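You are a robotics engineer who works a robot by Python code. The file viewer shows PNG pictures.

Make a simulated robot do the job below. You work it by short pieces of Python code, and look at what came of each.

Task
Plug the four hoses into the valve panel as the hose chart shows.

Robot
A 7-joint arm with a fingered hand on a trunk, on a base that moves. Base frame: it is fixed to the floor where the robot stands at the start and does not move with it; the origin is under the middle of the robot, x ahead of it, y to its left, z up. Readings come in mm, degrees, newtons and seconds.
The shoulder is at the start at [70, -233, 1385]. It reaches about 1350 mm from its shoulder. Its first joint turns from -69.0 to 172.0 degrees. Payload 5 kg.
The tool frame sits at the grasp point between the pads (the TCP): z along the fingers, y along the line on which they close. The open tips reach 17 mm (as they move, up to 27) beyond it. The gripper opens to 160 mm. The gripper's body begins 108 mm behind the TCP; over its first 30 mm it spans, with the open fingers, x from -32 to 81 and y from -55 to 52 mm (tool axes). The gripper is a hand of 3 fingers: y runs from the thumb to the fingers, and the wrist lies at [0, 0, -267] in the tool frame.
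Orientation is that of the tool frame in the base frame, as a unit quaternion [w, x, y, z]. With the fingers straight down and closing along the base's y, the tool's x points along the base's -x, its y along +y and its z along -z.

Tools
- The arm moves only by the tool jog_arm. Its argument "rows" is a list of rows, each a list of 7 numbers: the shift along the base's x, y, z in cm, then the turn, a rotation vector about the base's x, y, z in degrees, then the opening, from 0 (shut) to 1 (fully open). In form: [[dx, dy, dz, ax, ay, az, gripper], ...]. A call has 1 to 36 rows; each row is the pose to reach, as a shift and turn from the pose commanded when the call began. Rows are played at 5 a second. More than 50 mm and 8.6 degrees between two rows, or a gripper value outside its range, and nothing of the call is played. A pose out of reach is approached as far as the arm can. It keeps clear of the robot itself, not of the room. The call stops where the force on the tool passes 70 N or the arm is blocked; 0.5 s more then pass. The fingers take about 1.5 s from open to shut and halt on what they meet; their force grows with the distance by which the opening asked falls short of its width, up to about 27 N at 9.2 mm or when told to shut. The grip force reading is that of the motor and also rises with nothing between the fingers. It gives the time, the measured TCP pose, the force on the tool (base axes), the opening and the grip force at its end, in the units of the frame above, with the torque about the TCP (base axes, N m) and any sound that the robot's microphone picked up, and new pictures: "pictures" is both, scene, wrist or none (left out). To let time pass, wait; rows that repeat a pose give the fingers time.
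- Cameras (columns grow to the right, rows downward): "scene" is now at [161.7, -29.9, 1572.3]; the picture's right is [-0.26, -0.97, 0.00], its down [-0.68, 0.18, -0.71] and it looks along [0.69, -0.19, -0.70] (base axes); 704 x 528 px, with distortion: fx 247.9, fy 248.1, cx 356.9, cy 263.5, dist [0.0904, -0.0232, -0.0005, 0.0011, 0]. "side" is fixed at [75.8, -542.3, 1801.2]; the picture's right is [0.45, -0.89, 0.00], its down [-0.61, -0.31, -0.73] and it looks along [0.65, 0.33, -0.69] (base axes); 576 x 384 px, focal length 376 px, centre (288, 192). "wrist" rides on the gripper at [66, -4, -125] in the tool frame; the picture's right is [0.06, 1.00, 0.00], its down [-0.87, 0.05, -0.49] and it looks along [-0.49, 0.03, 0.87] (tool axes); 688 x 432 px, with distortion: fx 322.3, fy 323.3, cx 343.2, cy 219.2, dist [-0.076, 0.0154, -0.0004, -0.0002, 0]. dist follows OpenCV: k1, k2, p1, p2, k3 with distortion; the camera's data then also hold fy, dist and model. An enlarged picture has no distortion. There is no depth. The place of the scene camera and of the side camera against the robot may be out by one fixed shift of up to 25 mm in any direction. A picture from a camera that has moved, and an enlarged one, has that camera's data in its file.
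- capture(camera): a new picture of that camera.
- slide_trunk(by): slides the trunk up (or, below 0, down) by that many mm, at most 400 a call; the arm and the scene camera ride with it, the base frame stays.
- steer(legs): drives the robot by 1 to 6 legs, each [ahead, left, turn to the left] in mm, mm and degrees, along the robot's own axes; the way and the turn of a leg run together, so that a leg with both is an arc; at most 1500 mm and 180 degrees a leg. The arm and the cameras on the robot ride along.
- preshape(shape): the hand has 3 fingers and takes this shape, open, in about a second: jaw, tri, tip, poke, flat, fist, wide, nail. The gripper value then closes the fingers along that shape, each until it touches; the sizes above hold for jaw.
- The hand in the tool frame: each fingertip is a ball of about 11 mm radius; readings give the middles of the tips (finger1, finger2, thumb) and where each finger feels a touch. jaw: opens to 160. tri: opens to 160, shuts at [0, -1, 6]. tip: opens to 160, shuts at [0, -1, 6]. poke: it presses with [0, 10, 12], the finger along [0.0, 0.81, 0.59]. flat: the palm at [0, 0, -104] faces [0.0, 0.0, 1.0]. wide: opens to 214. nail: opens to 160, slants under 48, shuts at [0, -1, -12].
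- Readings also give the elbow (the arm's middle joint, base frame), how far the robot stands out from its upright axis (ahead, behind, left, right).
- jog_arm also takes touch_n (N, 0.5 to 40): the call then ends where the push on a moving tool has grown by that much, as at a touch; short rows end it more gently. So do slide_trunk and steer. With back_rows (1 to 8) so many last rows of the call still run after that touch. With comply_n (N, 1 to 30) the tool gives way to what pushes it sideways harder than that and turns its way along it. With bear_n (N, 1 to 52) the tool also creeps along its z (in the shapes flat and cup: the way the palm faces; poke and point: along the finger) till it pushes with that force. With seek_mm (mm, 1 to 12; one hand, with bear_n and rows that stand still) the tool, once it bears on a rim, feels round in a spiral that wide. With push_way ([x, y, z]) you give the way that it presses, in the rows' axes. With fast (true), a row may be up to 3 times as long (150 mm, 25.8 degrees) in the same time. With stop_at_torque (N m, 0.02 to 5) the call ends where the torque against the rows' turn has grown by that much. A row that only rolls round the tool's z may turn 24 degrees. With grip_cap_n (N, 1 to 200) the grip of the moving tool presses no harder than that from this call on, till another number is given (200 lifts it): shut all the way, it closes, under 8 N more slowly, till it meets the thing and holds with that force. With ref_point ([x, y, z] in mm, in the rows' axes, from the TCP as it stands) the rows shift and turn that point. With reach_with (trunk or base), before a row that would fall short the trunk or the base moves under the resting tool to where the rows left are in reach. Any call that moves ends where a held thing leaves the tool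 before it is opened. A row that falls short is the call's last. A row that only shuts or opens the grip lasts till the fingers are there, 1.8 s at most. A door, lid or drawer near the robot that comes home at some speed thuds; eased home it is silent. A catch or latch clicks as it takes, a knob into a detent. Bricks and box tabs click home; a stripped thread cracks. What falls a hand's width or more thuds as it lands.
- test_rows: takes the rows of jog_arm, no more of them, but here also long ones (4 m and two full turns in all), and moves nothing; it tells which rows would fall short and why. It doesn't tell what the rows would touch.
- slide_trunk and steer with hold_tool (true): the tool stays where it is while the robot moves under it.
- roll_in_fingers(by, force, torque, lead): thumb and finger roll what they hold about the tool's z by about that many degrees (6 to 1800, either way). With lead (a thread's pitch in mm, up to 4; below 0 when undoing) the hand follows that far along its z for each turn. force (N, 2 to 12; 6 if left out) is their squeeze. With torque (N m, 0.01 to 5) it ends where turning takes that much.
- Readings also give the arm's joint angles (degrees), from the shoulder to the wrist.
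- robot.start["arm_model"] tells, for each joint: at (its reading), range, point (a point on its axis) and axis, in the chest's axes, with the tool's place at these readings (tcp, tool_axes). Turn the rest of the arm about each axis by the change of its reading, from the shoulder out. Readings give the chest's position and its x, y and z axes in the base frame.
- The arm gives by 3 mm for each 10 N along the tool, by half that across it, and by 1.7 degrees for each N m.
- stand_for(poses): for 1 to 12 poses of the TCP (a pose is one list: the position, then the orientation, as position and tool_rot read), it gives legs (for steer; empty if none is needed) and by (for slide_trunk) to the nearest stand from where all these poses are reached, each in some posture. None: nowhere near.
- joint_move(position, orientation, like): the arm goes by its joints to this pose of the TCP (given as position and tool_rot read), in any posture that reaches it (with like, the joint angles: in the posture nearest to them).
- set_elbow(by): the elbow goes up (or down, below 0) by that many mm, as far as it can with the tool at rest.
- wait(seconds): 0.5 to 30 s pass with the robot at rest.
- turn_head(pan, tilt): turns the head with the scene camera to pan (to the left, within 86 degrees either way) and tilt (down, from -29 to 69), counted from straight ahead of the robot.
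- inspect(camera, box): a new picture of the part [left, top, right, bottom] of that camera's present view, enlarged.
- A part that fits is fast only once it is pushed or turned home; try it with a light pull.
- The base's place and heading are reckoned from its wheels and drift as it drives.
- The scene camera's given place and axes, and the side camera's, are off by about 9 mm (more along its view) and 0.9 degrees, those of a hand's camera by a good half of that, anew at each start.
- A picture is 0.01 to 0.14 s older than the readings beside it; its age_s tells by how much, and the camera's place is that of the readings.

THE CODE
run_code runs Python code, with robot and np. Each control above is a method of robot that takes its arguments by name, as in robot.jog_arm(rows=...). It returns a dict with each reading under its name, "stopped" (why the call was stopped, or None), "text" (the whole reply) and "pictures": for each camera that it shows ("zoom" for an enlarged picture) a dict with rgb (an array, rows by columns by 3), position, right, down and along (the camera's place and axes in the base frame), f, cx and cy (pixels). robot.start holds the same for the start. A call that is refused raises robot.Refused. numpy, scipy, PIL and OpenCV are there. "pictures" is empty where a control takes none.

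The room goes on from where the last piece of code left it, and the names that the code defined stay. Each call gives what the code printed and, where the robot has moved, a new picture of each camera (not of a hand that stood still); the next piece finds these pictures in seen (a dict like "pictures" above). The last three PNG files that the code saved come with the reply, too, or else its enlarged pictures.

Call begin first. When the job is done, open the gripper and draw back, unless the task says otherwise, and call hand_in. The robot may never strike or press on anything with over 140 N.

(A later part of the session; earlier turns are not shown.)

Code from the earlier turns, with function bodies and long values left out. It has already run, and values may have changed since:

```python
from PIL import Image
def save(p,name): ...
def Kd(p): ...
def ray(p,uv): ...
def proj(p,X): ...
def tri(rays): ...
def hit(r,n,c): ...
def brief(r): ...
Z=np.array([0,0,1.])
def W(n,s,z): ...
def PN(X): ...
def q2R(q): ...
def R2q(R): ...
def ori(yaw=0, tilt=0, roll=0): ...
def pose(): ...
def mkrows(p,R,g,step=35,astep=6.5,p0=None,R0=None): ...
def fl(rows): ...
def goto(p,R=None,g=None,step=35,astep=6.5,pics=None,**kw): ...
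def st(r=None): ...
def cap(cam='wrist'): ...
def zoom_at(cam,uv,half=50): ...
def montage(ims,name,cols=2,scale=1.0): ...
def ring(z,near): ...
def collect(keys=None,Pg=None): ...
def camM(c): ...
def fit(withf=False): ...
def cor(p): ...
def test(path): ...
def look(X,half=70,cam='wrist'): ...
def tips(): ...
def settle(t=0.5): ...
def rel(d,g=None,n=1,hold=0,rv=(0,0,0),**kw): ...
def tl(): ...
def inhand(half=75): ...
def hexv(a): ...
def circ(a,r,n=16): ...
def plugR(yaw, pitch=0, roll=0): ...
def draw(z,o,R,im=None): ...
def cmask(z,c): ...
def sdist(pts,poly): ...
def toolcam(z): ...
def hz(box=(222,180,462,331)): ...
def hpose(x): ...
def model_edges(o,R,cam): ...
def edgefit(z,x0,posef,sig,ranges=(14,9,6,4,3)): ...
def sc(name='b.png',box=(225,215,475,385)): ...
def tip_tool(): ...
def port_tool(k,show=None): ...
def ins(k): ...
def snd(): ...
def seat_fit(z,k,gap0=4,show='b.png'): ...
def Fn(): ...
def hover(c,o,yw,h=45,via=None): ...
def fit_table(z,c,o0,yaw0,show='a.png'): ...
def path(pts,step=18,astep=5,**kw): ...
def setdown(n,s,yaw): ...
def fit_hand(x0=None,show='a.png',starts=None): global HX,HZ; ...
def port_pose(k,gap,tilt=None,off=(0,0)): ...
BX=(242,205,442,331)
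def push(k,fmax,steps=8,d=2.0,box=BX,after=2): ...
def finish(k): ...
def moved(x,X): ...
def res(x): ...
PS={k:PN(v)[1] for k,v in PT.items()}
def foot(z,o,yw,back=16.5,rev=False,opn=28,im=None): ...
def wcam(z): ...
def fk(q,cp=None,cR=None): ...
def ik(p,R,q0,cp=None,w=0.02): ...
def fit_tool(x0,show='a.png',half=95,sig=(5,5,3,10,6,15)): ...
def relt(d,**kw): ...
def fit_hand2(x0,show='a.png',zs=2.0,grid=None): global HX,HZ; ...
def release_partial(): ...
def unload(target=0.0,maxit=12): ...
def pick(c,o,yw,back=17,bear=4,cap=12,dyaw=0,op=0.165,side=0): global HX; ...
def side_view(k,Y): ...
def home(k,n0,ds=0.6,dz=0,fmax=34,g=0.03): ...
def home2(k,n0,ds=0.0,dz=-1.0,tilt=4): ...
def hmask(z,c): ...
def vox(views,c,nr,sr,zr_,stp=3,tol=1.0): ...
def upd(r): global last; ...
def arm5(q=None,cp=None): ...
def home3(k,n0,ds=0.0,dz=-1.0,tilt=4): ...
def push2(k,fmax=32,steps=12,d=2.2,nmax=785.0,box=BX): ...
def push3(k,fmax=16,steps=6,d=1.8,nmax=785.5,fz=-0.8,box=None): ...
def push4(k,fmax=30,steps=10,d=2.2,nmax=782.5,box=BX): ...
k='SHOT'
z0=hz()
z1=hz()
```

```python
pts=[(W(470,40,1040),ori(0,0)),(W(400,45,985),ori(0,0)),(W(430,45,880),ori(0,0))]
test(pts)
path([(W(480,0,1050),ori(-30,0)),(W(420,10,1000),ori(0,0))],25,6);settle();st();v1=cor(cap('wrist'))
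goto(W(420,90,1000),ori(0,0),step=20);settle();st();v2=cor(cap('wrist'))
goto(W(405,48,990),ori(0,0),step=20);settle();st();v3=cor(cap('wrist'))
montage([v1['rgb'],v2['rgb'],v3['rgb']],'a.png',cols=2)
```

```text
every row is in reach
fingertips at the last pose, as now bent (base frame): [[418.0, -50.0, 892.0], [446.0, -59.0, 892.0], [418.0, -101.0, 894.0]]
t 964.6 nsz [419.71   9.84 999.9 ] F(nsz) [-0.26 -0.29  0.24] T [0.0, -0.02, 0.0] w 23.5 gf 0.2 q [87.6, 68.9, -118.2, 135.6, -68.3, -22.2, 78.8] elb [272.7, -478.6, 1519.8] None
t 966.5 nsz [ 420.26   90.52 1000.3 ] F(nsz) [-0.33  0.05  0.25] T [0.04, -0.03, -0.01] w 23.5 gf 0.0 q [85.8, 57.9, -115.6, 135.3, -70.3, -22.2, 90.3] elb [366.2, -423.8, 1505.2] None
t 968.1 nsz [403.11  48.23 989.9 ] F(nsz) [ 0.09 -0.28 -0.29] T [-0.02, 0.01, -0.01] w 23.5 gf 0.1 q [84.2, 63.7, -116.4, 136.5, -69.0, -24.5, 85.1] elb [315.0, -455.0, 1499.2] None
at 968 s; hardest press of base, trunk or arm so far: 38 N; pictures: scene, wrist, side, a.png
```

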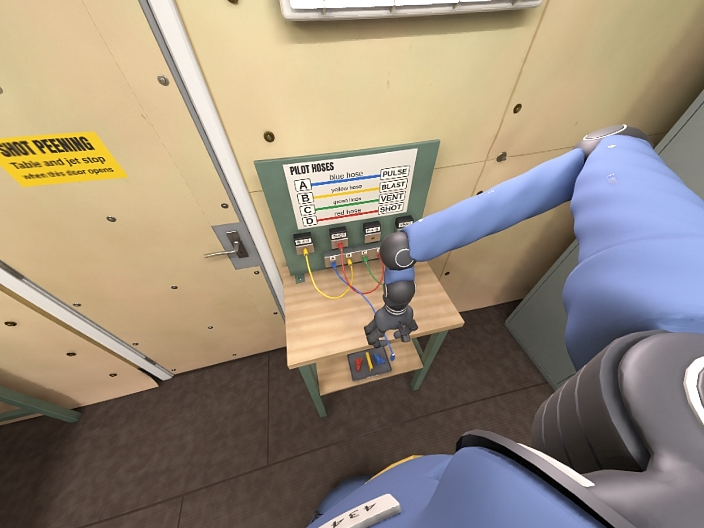

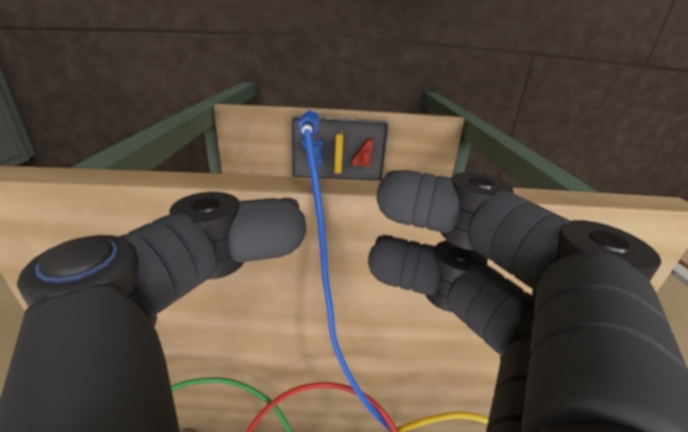

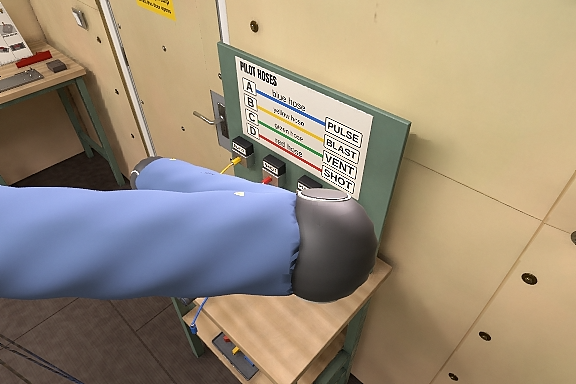

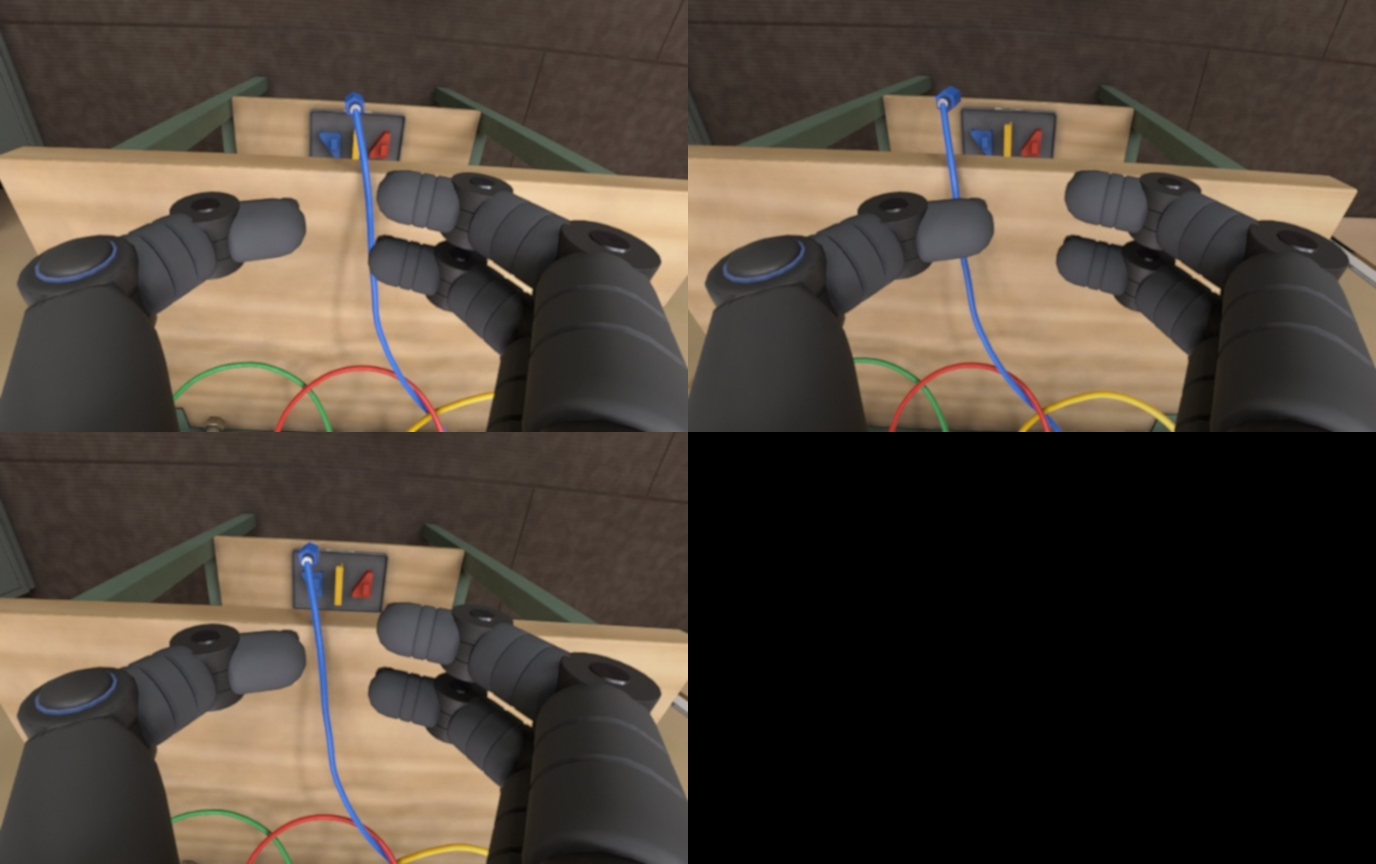

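```python
g=vox([(v1,0.5),(v2,0.5),(v3,0.5)],'b',(370,680),(0,110),(820,990),stp=2)
for n0 in range(380,680,15):
    m=(g[:,0]>=n0)&(g[:,0]<n0+15)
    if m.any(): print(n0,np.median(g[m],0),g[m].min(0),g[m].max(0),m.sum())
```

```text
380 [394.  26. 858.] [394.  24. 838.] [394.  28. 880.] 37
395 [400.  24. 840.] [396.  16. 820.] [408.  30. 880.] 601
410 [416.  26. 864.] [410.  18. 820.] [424.  30. 888.] 301
425 [432.  30. 876.] [426.  26. 854.] [438.  34. 894.] 177
440 [446.  32. 882.] [440.  30. 864.] [454.  36. 902.] 213
455 [462.  36. 890.] [456.  32. 872.] [468.  38. 904.] 157
470 [472.  36. 887.] [470.  36. 876.] [476.  38. 896.] 34
515 [526.  46. 918.] [524.  44. 912.] [528.  46. 924.] 13
530 [538.  46. 912.] [530.  44. 900.] [544.  48. 924.] 116
545 [552.  48. 914.] [546.  46. 904.] [558.  50. 926.] 100
560 [568.  50. 918.] [560.  48. 902.] [574.  54. 930.] 113
575 [582.  54. 922.] [576.  52. 908.] [588.  60. 934.] 107
590 [598.  60. 926.] [590.  54. 912.] [604.  70. 944.] 132
605 [612.  68. 930.] [606.  60. 914.] [618.  78. 944.] 133
620 [628.  76. 932.] [620.  68. 918.] [634.  90. 952.] 156
635 [642.  86. 936.] [636.  74. 920.] [648.  98. 956.] 165
650 [656.  94. 938.] [650.  84. 922.] [664. 104. 952.] 166
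665 [670. 102. 936.] [666.  90. 924.] [678. 108. 946.] 81
at 968 s; hardest press of base, trunk or arm so far: 38 N; pictures: none, as the robot has not moved
```

```python
X,e=tri([ray(v1,(355,107)),ray(v2,(256,103)),ray(v3,(307,128))]);print('ferrule',PN(X),e)
goto(W(476,38.5,930),ori(9,0),g=0.14,step=15);settle();st()
za=hz((202,100,482,276))
goto(W(476,38.5,902),ori(9,0),step=10);settle();st()
zb=hz((202,100,482,276))
montage([za['rgb'],zb['rgb']],'a.png')
```

```text
ferrule [403.8   22.77 853.14] [1.6, 1.2, 0.7]
t 970.4 nsz [478.44  39.56 932.9 ] F(nsz) [-0.2  -0.11  0.03] T [0.01, -0.02, -0.06] w 22.8 gf 0.2 q [80.0, 62.1, -115.8, 123.9, -63.1, -22.9, 64.3] elb [328.0, -446.3, 1482.8] None
t 972.6 nsz [475.38  37.21 900.1 ] F(nsz) [-0.09 -0.08  0.23] T [0.02, 0.01, 0.03] w 22.8 gf 0.1 q [76.9, 61.6, -115.9, 121.4, -59.7, -24.4, 62.1] elb [325.8, -440.2, 1467.7] None
at 973 s; hardest press of base, trunk or arm so far: 38 N; pictures: scene, wrist, side, a.png
```

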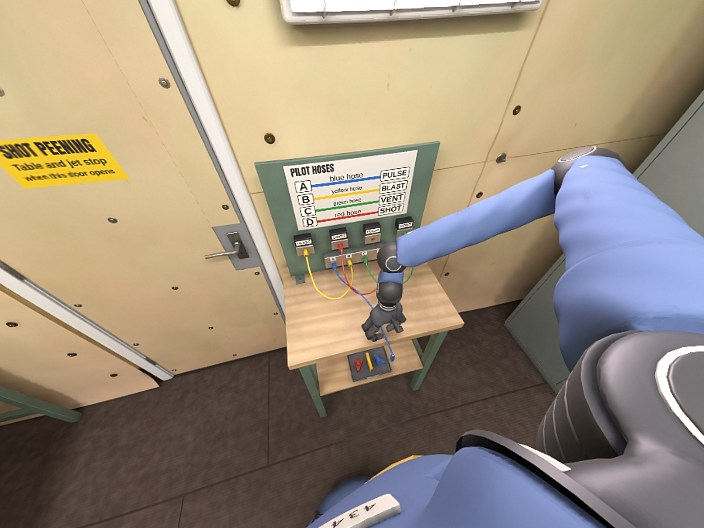

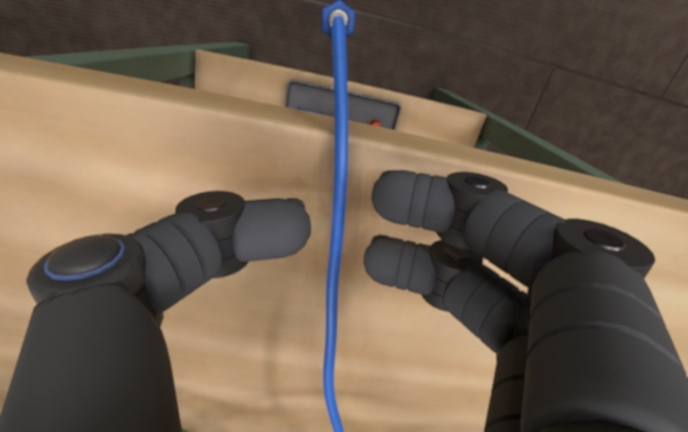

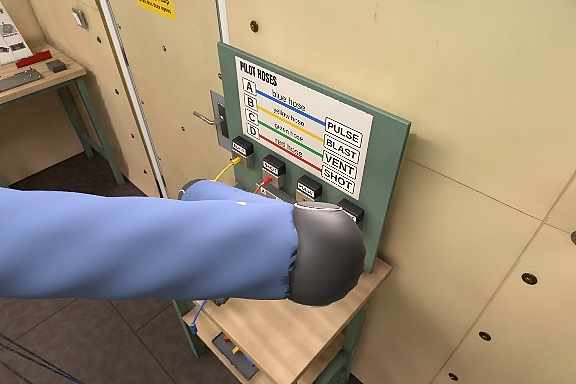

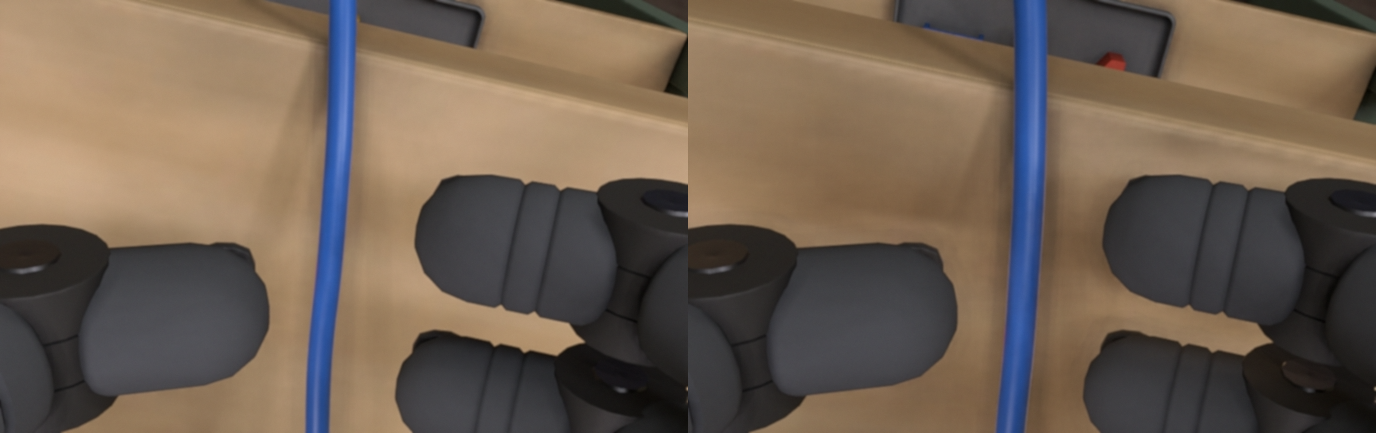

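```python
B3=(202,100,482,276)
rel((1,0.5,-12),n=3,touch_n=2);rel((0,0,-13),n=8,touch_n=1.5);st();tl();za=hz(B3)
rel((0,0,0.7),hold=1)
rel((0,0,0),g=0.02,hold=4,grip_cap_n=5);settle();st();tl();zb=hz(B3)
rel((0,0,15),n=3);settle();st();tl();zc=hz(B3)
montage([za['rgb'],zb['rgb'],zc['rgb']],'a.png',cols=2)
```

```text
STOP stopped in row 7: the force on the tool changed by as much as was asked; the commanded pose now lies on the row's line, as far along as the tool got
t 975.7 nsz [477.61  37.76 879.2 ] F(nsz) [-0.16 -0.15  0.2 ] T [0.0, 0.0, 0.02] w 22.9 gf 0.1 q [74.9, 60.8, -115.9, 119.5, -57.8, -25.1, 60.6] elb [330.3, -437.9, 1455.3] stopped in row 7: the force on the tool changed by as much as was asked; the commanded pose now lies on the row's line, as far along as the tool got
['fingertips: [[14.1, 22.0, -10.8], [-15.1, 20.7, -10.6], [0.1, -22.8, -13.0]]']
t 979.4 nsz [477.47  38.97 880.6 ] F(nsz) [ 0.09 -0.17  0.04] T [0.03, 0.03, 0.0] w 2.4 gf 0.7 q [74.9, 60.8, -115.8, 119.7, -58.0, -25.1, 60.7] elb [329.4, -439.4, 1458.7] None
['fingertips: [[14.7, 12.4, -10.4], [-14.1, 10.7, -10.5], [0.0, -13.6, -13.1]]']
t 981.0 nsz [476.02  38.23 895.3 ] F(nsz) [-0.2  -0.23 -0.29] T [-0.05, -0.04, -0.01] w 2.3 gf 0.6 q [75.9, 61.5, -115.2, 121.0, -59.6, -24.7, 61.7] elb [322.4, -443.8, 1464.0] None
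['fingertips: [[14.7, 12.4, -10.4], [-15.2, 10.4, -12.0], [0.0, -13.6, -13.1]]']
at 981 s; hardest press of base, trunk or arm so far: 38 N; pictures: scene, wrist, side, a.png
```

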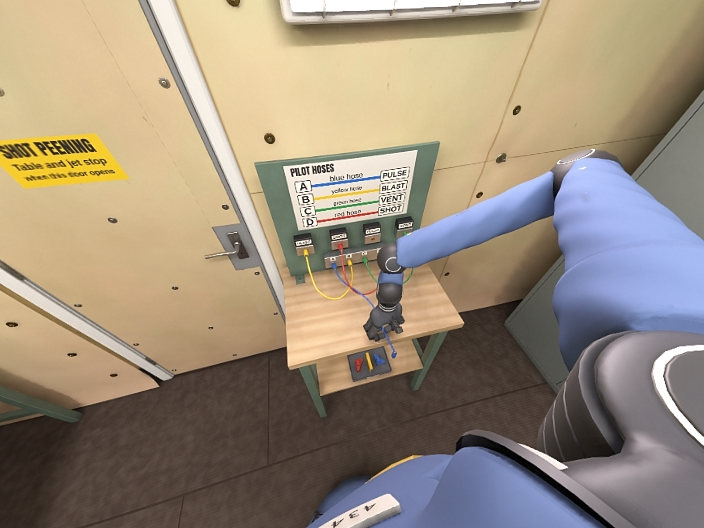

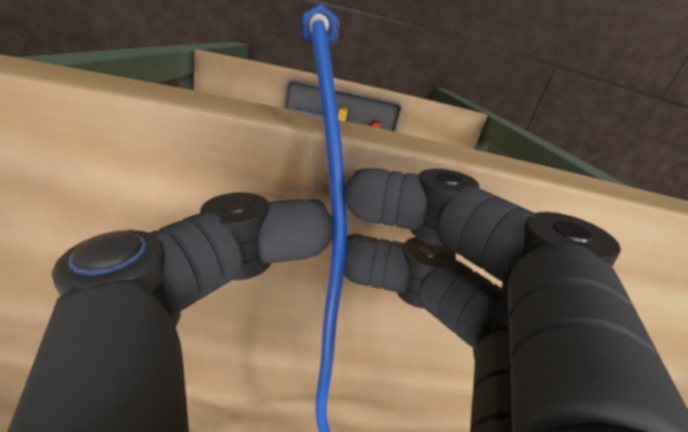

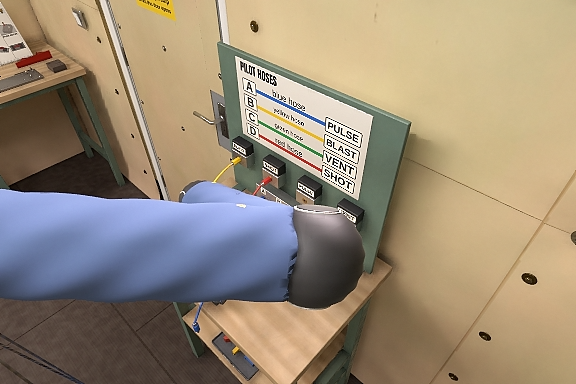

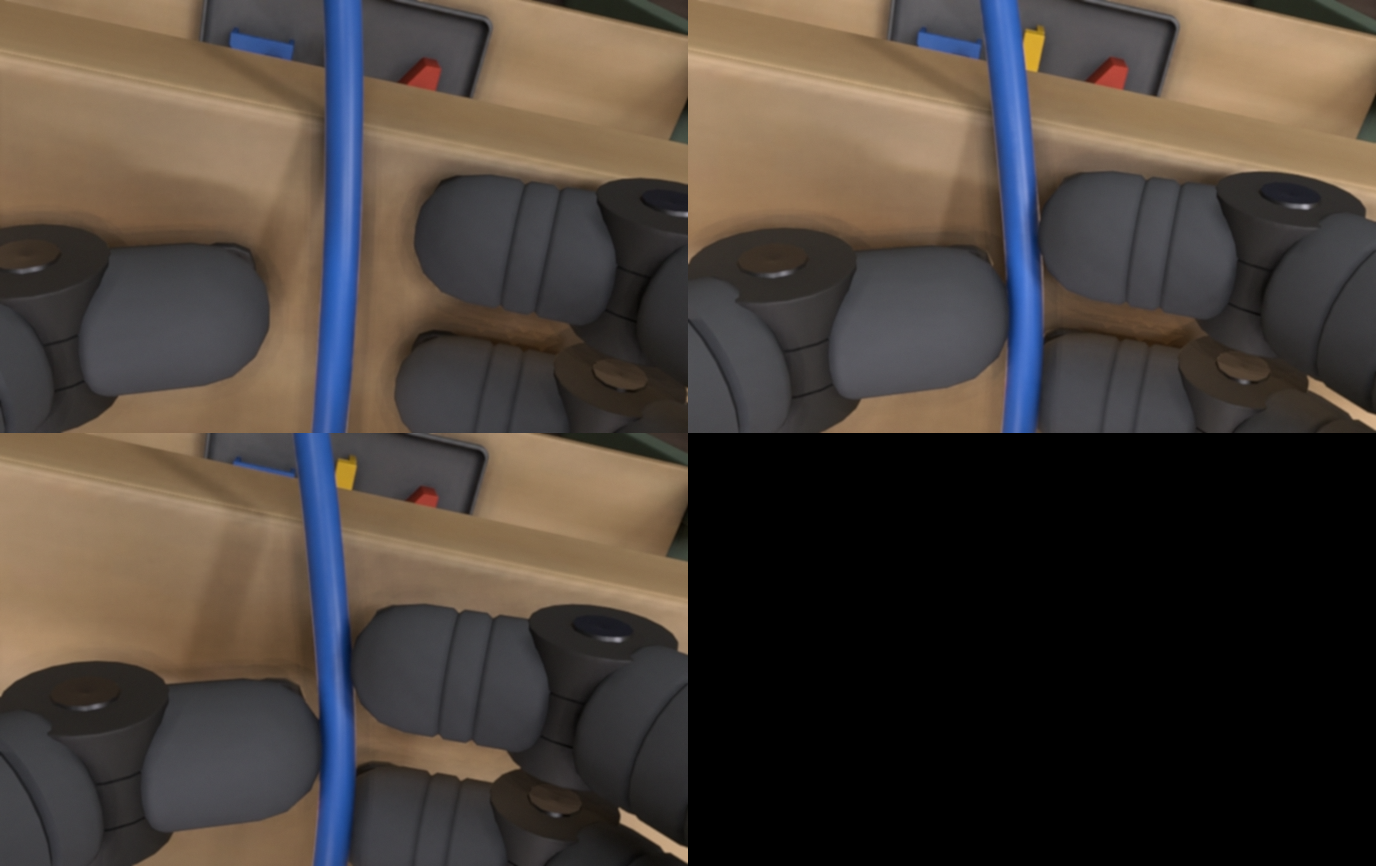

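```python
rel((0,0,0),g=0.008,hold=3);settle();st();tl()
path([(W(482,36,945),ori(10,0)),(W(492,28,985),ori(16,0))],step=10,astep=3);settle(1);st();tl()
zs_=sc('b.png',(300,270,470,400))
```

```text
t 983.6 nsz [476.02  38.23 895.3 ] F(nsz) [ 0.07 -0.12  0.01] T [0.0, -0.02, 0.02] w 1.0 gf 4.0 q [75.9, 61.5, -115.2, 121.0, -59.6, -24.7, 61.7] elb [322.4, -443.8, 1464.0] None
['fingertips: [[14.8, 10.6, -11.5], [-14.9, 10.5, -11.9], [-0.5, -12.8, -13.6]]']
t 987.2 nsz [493.96  27.42 985.2 ] F(nsz) [ 0.01  0.27 -0.23] T [0.04, -0.01, -0.01] w 1.1 gf 5.4 q [83.4, 65.0, -112.2, 125.9, -68.6, -18.5, 58.1] elb [309.1, -461.2, 1505.3] None
['fingertips: [[14.8, 10.6, -11.5], [-14.9, 10.5, -11.9], [-0.5, -12.8, -13.6]]']
at 987 s; hardest press of base, trunk or arm so far: 38 N; pictures: scene, wrist, side, b.png
```

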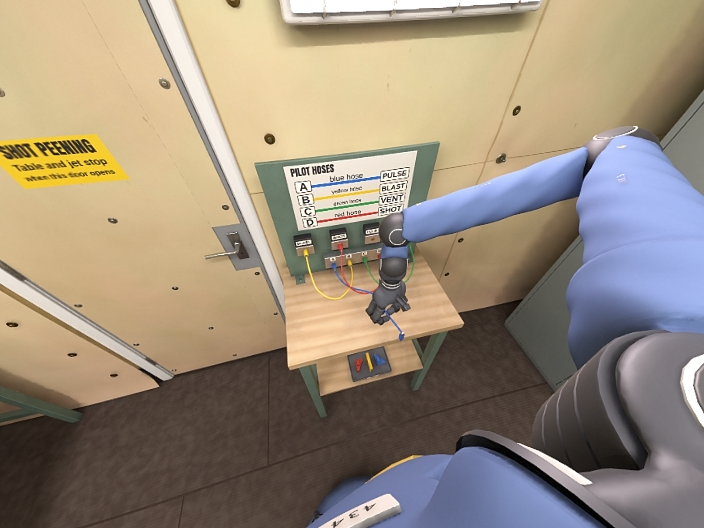

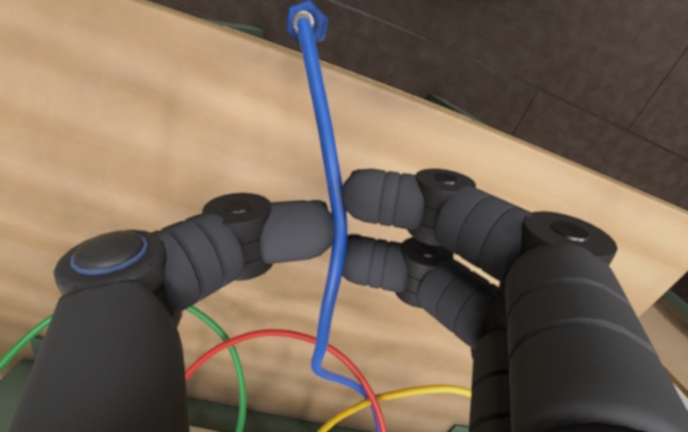

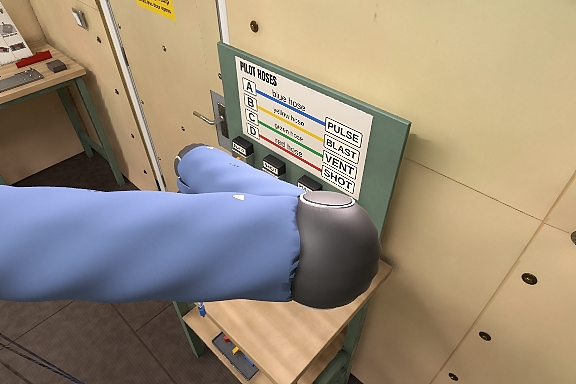

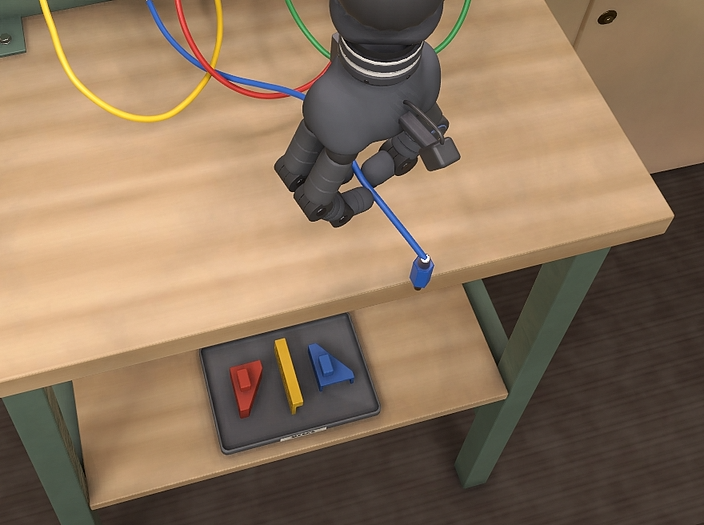

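```python
path([(W(510,-15,985),ori(34,0)),(W(535,-50,985),ori(50,0)),(W(558,-72,982),ori(61,0))],step=10,astep=3);settle(1.5);st();tl()
zs_=sc('b.png',(330,230,500,360))
```

```text
t 992.4 nsz [557.3  -71.61 981.1 ] F(nsz) [ 0.32  0.61 -0.33] T [-0.01, 0.04, 0.0] w 1.0 gf 5.0 q [87.9, 72.9, -115.4, 117.2, -65.5, -12.9, -2.9] elb [237.6, -491.2, 1526.8] None
['fingertips: [[15.2, 10.3, -12.0], [-14.6, 9.8, -11.1], [-0.5, -12.8, -13.6]]']
at 993 s; hardest press of base, trunk or arm so far: 38 N; pictures: scene, wrist, side, b.png
```

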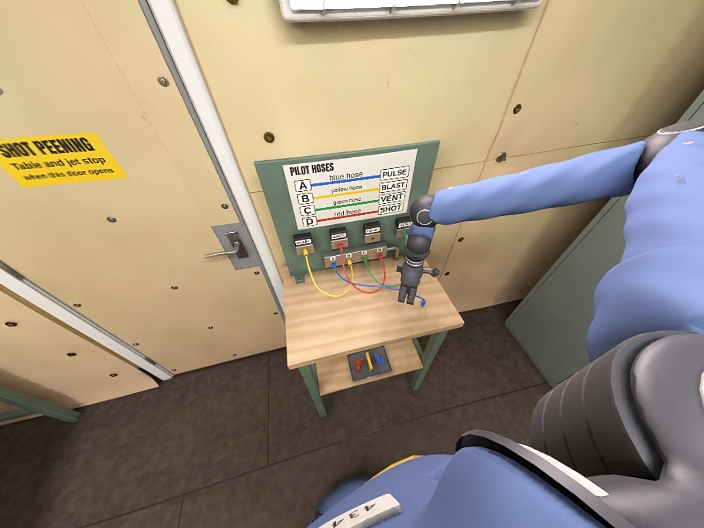

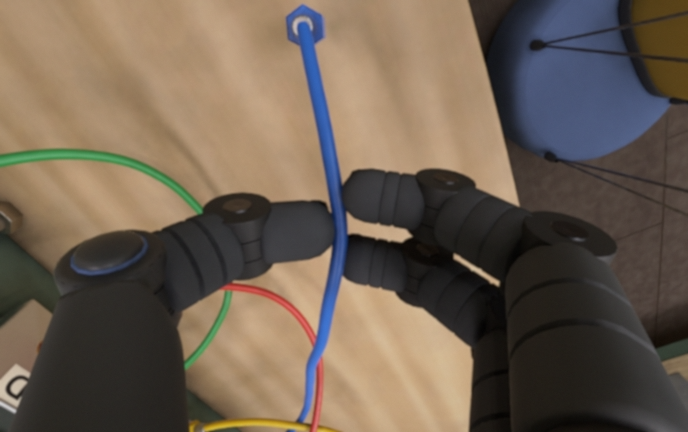

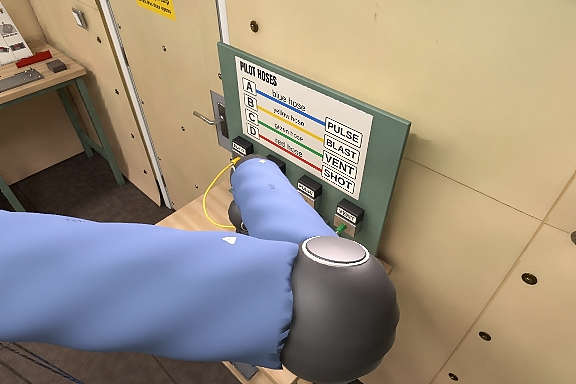

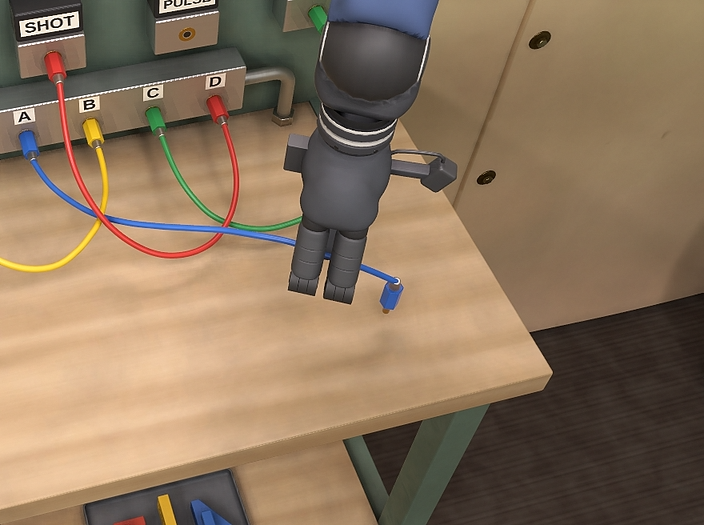

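```python
cw=cor(cap('wrist'))
X,e=tri([ray(cw,(304,24)),ray(zs_,(397,281))]);print('hinge',PN(X),e)
X2,e=tri([(X,Z),ray(zs_,(385,314))]);print('tip',PN(X2),e)
SB2=[330,240,480,350]
def both():
    a=robot.inspect(camera='scene',box=SB2)['pictures']['zoom']['rgb']
    return np.array(Image.fromarray(a).resize((592,434)))
ims=[]
rel((0,0,-20),n=5,hold=2);settle();st();ims.append(both())
dd=np.array([np.cos(np.radians(78)),np.sin(np.radians(78))])
rel((*(dd*14),-4),n=4,hold=2);settle();st();ims.append(both())
montage(ims,'a.png',cols=2)
```

```text
hinge [ 536.64 -144.33  955.84] [4.1, 4.1]
tip [ 535.7  -145.53  900.86] [1.5, 1.5]
t 994.6 nsz [557.17 -72.59 961.8 ] F(nsz) [ 0.24  0.2  -0.34] T [-0.03, 0.01, -0.01] w 1.0 gf 5.0 q [86.0, 72.2, -115.6, 116.0, -63.6, -13.7, -3.7] elb [242.2, -492.7, 1515.4] None
t 996.5 nsz [559.31 -58.11 957.7 ] F(nsz) [-0.09 -0.26 -0.3 ] T [-0.02, 0.0, 0.04] w 1.1 gf 4.9 q [85.4, 70.7, -115.3, 115.7, -63.3, -14.0, -2.5] elb [256.8, -483.8, 1514.5] None
at 997 s; hardest press of base, trunk or arm so far: 38 N; pictures: scene, wrist, side, a.png
```

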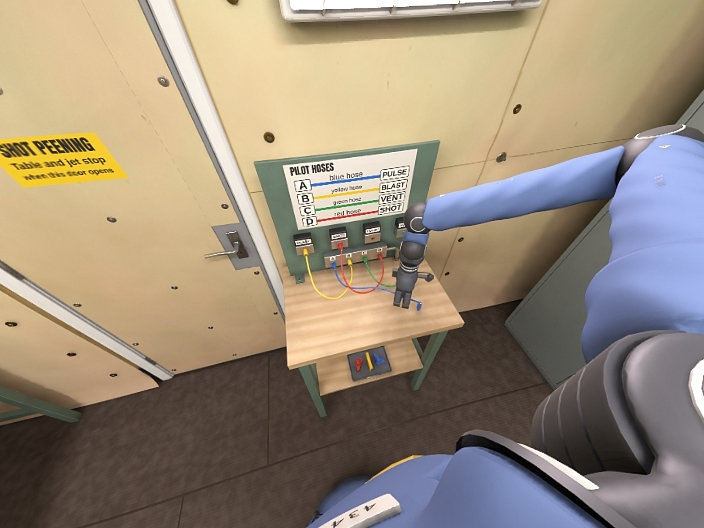

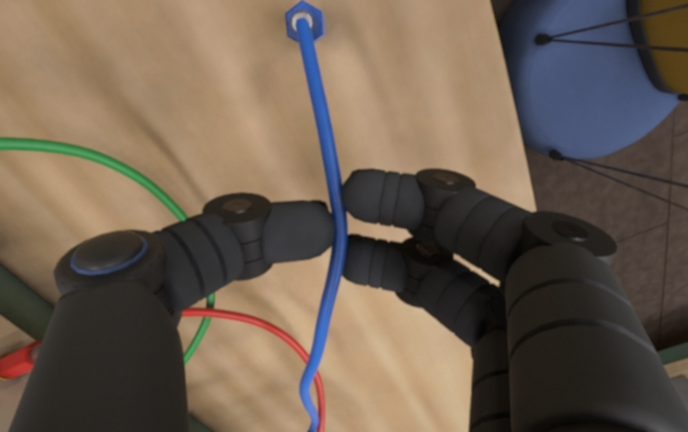

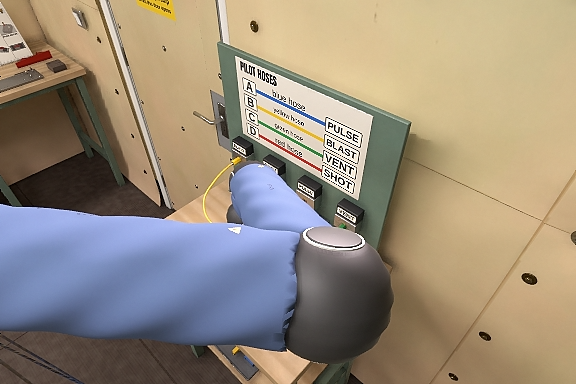

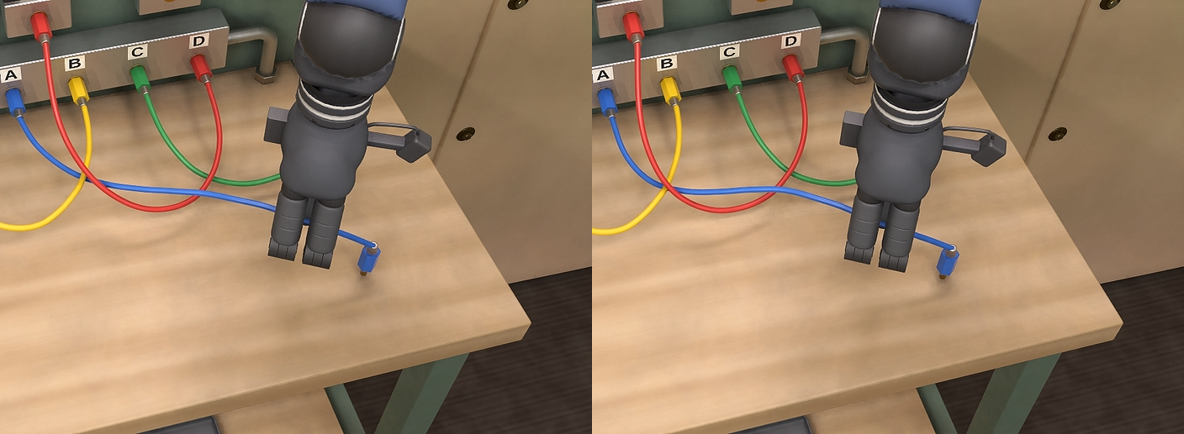

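```python
path([(W(547,-74,960),ori(70,0))],step=6,astep=3);settle(1);st()
ims=[];WB=(243,0,383,88)
for i in range(4):
    if i: rel((0,0,-4),n=2,hold=2)
    print(PN(pose()[0]));ims.append(hz(WB)['rgb'])
montage(ims+[both()],'a.png',cols=3,scale=0.7)
```

```text
t 998.7 nsz [547.13 -75.31 960.1 ] F(nsz) [ 0.86  0.89 -0.34] T [-0.07, 0.01, -0.04] w 1.0 gf 5.1 q [85.5, 72.8, -115.6, 117.1, -63.6, -14.8, -12.4] elb [238.3, -491.5, 1517.3] None
[547.13 -75.31 960.1 ]
[546.97 -74.41 957.2 ]
[548.3  -73.61 952.6 ]
[547.4  -74.08 947.5 ]
at 1001 s; hardest press of base, trunk or arm so far: 38 N; pictures: scene, wrist, side, a.png
```

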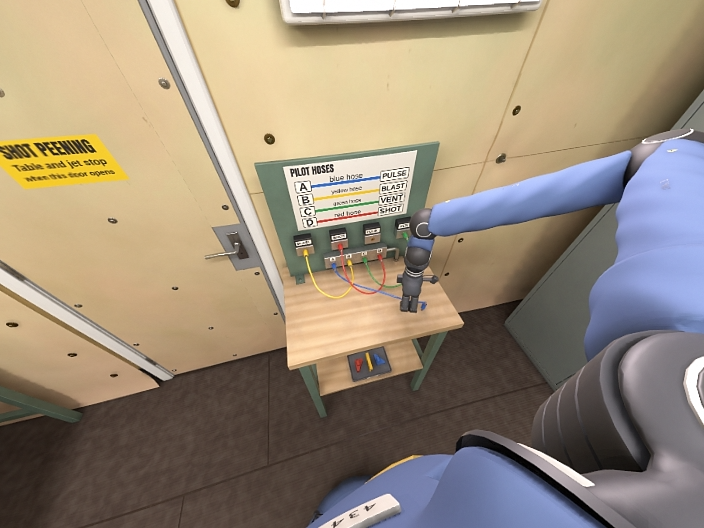

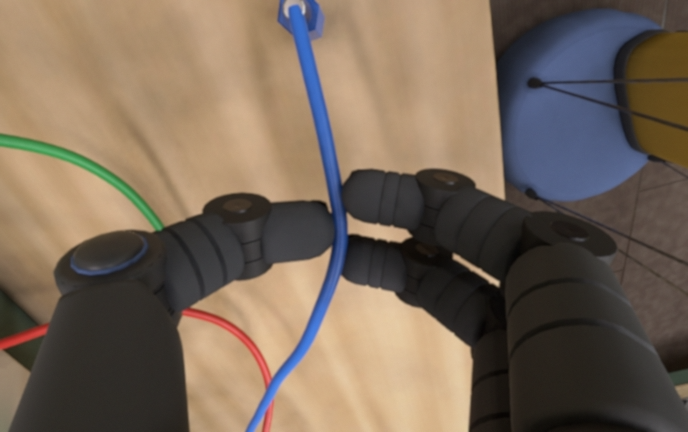

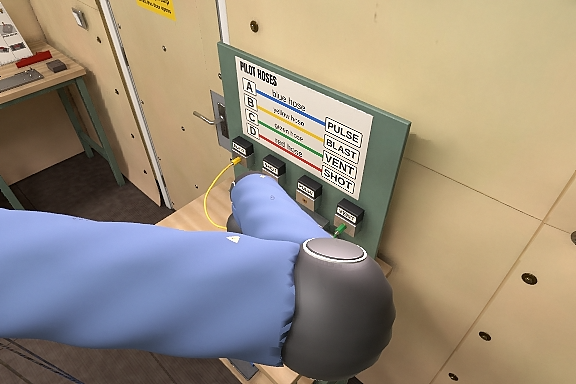

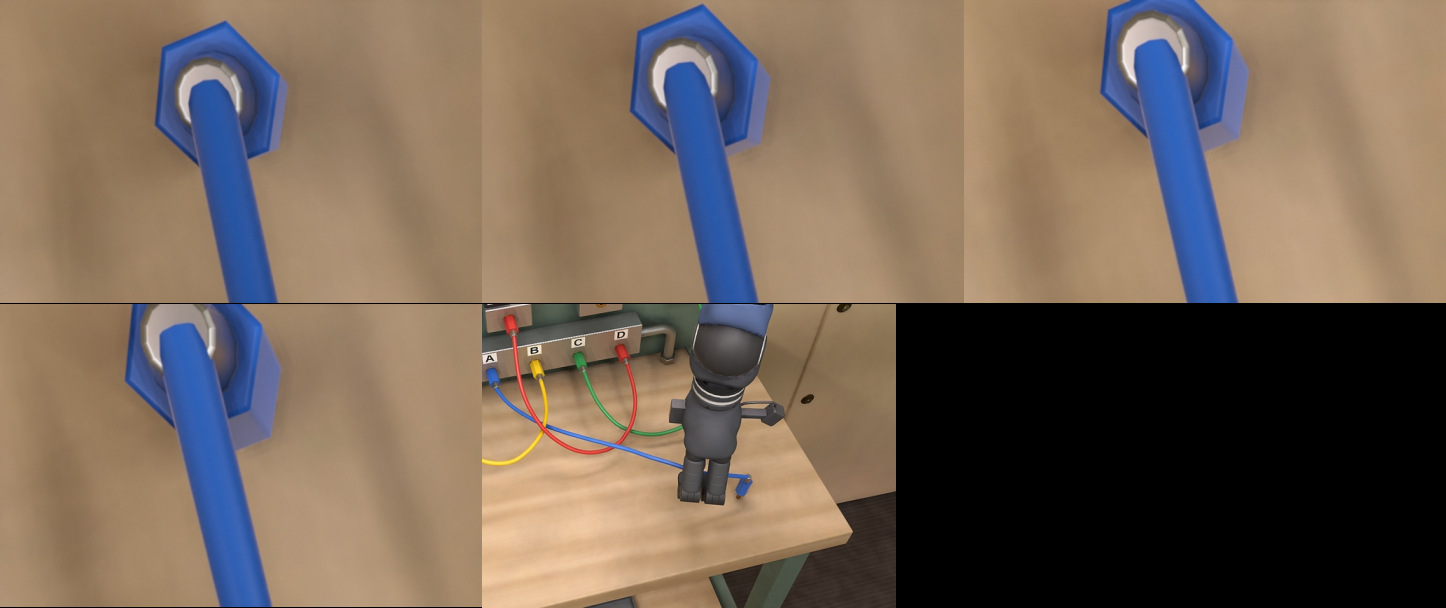

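```python
dd=np.array([np.cos(np.radians(83)),np.sin(np.radians(83))]);ims=[]
for b,dz in ((14,1),(13,-2),(13,-8)):
    rel((*(dd*b),dz),n=4,hold=2);st();ims.append(both());ims.append(cap('wrist')['rgb'])
montage(ims,'a.png',cols=2,scale=0.8)
```

```text
t 1002.7 nsz [548.45 -60.55 949.4 ] F(nsz) [-0.64  0.04 -0.15] T [0.0, -0.02, 0.01] w 1.1 gf 5.0 q [84.0, 70.8, -115.7, 116.2, -62.2, -15.6, -11.6] elb [253.7, -485.0, 1516.5] None
t 1004.1 nsz [549.92 -46.27 948.4 ] F(nsz) [-0.36 -0.4   0.15] T [-0.01, 0.0, 0.02] w 1.1 gf 4.6 q [83.6, 69.4, -115.3, 116.2, -62.3, -15.8, -10.3] elb [266.9, -480.8, 1511.9] None
t 1005.4 nsz [552.19 -35.5  940.  ] F(nsz) [-0.55 -0.17 -0.2 ] T [0.02, -0.06, 0.01] w 1.1 gf 4.6 q [82.7, 67.9, -115.2, 115.6, -61.8, -16.3, -9.3] elb [280.1, -472.1, 1505.2] None
at 1005 s; hardest press of base, trunk or arm so far: 38 N; pictures: scene, wrist, side, a.png
```

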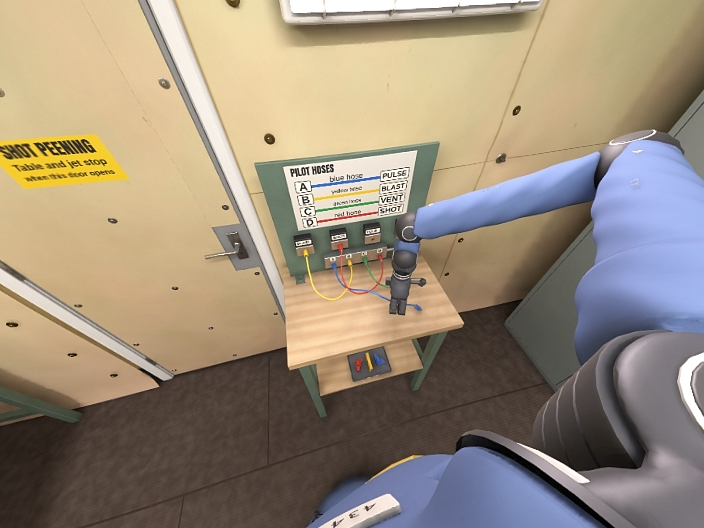

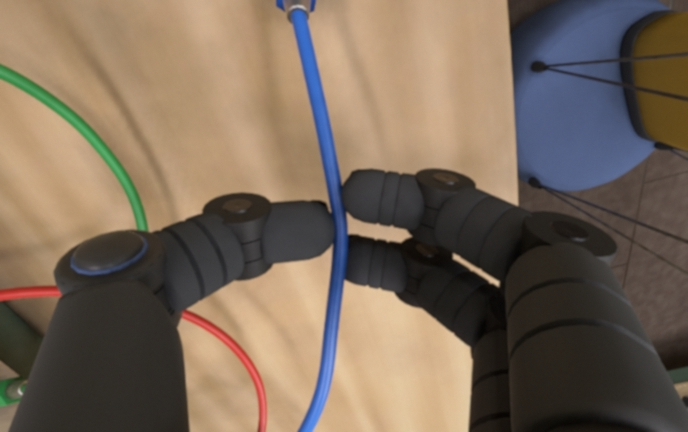

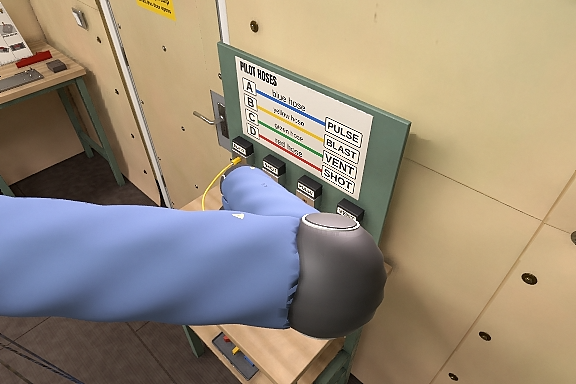

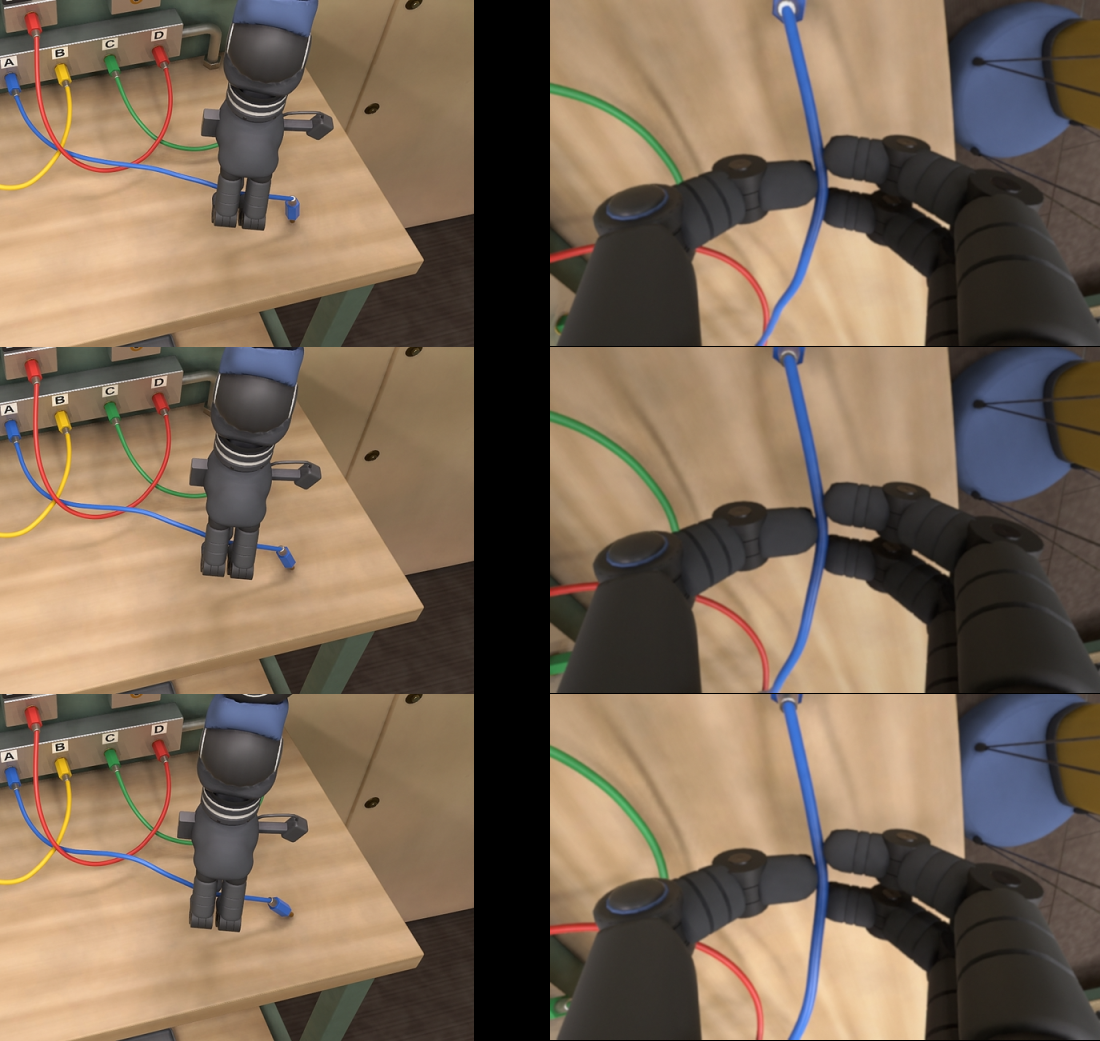

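```python
ims=[]
for b,dz in ((6,-12),(2,-14),(0,-14)):
    rel((*(dd*b),dz),n=4,hold=2);st();ims.append(both())
def plug_scene(box=(385,280,455,332)):
    z=robot.inspect(camera='scene',box=list(box))['pictures']['zoom']
    return z
zs_=plug_scene();save(zs_,'b.png')
montage(ims,'a.png',cols=3,scale=0.8)
```

```text
t 1006.7 nsz [553.51 -28.24 927.5 ] F(nsz) [-0.59  0.08  0.03] T [0.03, -0.02, -0.03] w 1.1 gf 5.3 q [81.5, 66.8, -115.2, 114.7, -60.7, -16.7, -9.3] elb [290.4, -468.7, 1498.9] None
t 1008.0 nsz [552.84 -25.93 912.6 ] F(nsz) [-0.04 -0.61 -0.69] T [-0.02, 0.01, 0.03] w 1.1 gf 5.1 q [81.5, 65.8, -116.9, 113.7, -58.9, -17.0, -9.6] elb [295.2, -461.9, 1495.2] None
t 1009.3 nsz [553.15 -26.99 899.1 ] F(nsz) [-0.54 -0.61 -0.5 ] T [0.03, 0.0, 0.01] w 1.1 gf 5.2 q [80.2, 65.2, -117.0, 112.7, -57.7, -17.4, -10.2] elb [301.8, -462.5, 1490.9] None
at 1009 s; hardest press of base, trunk or arm so far: 38 N; pictures: scene, wrist, side, b.png, a.png
```

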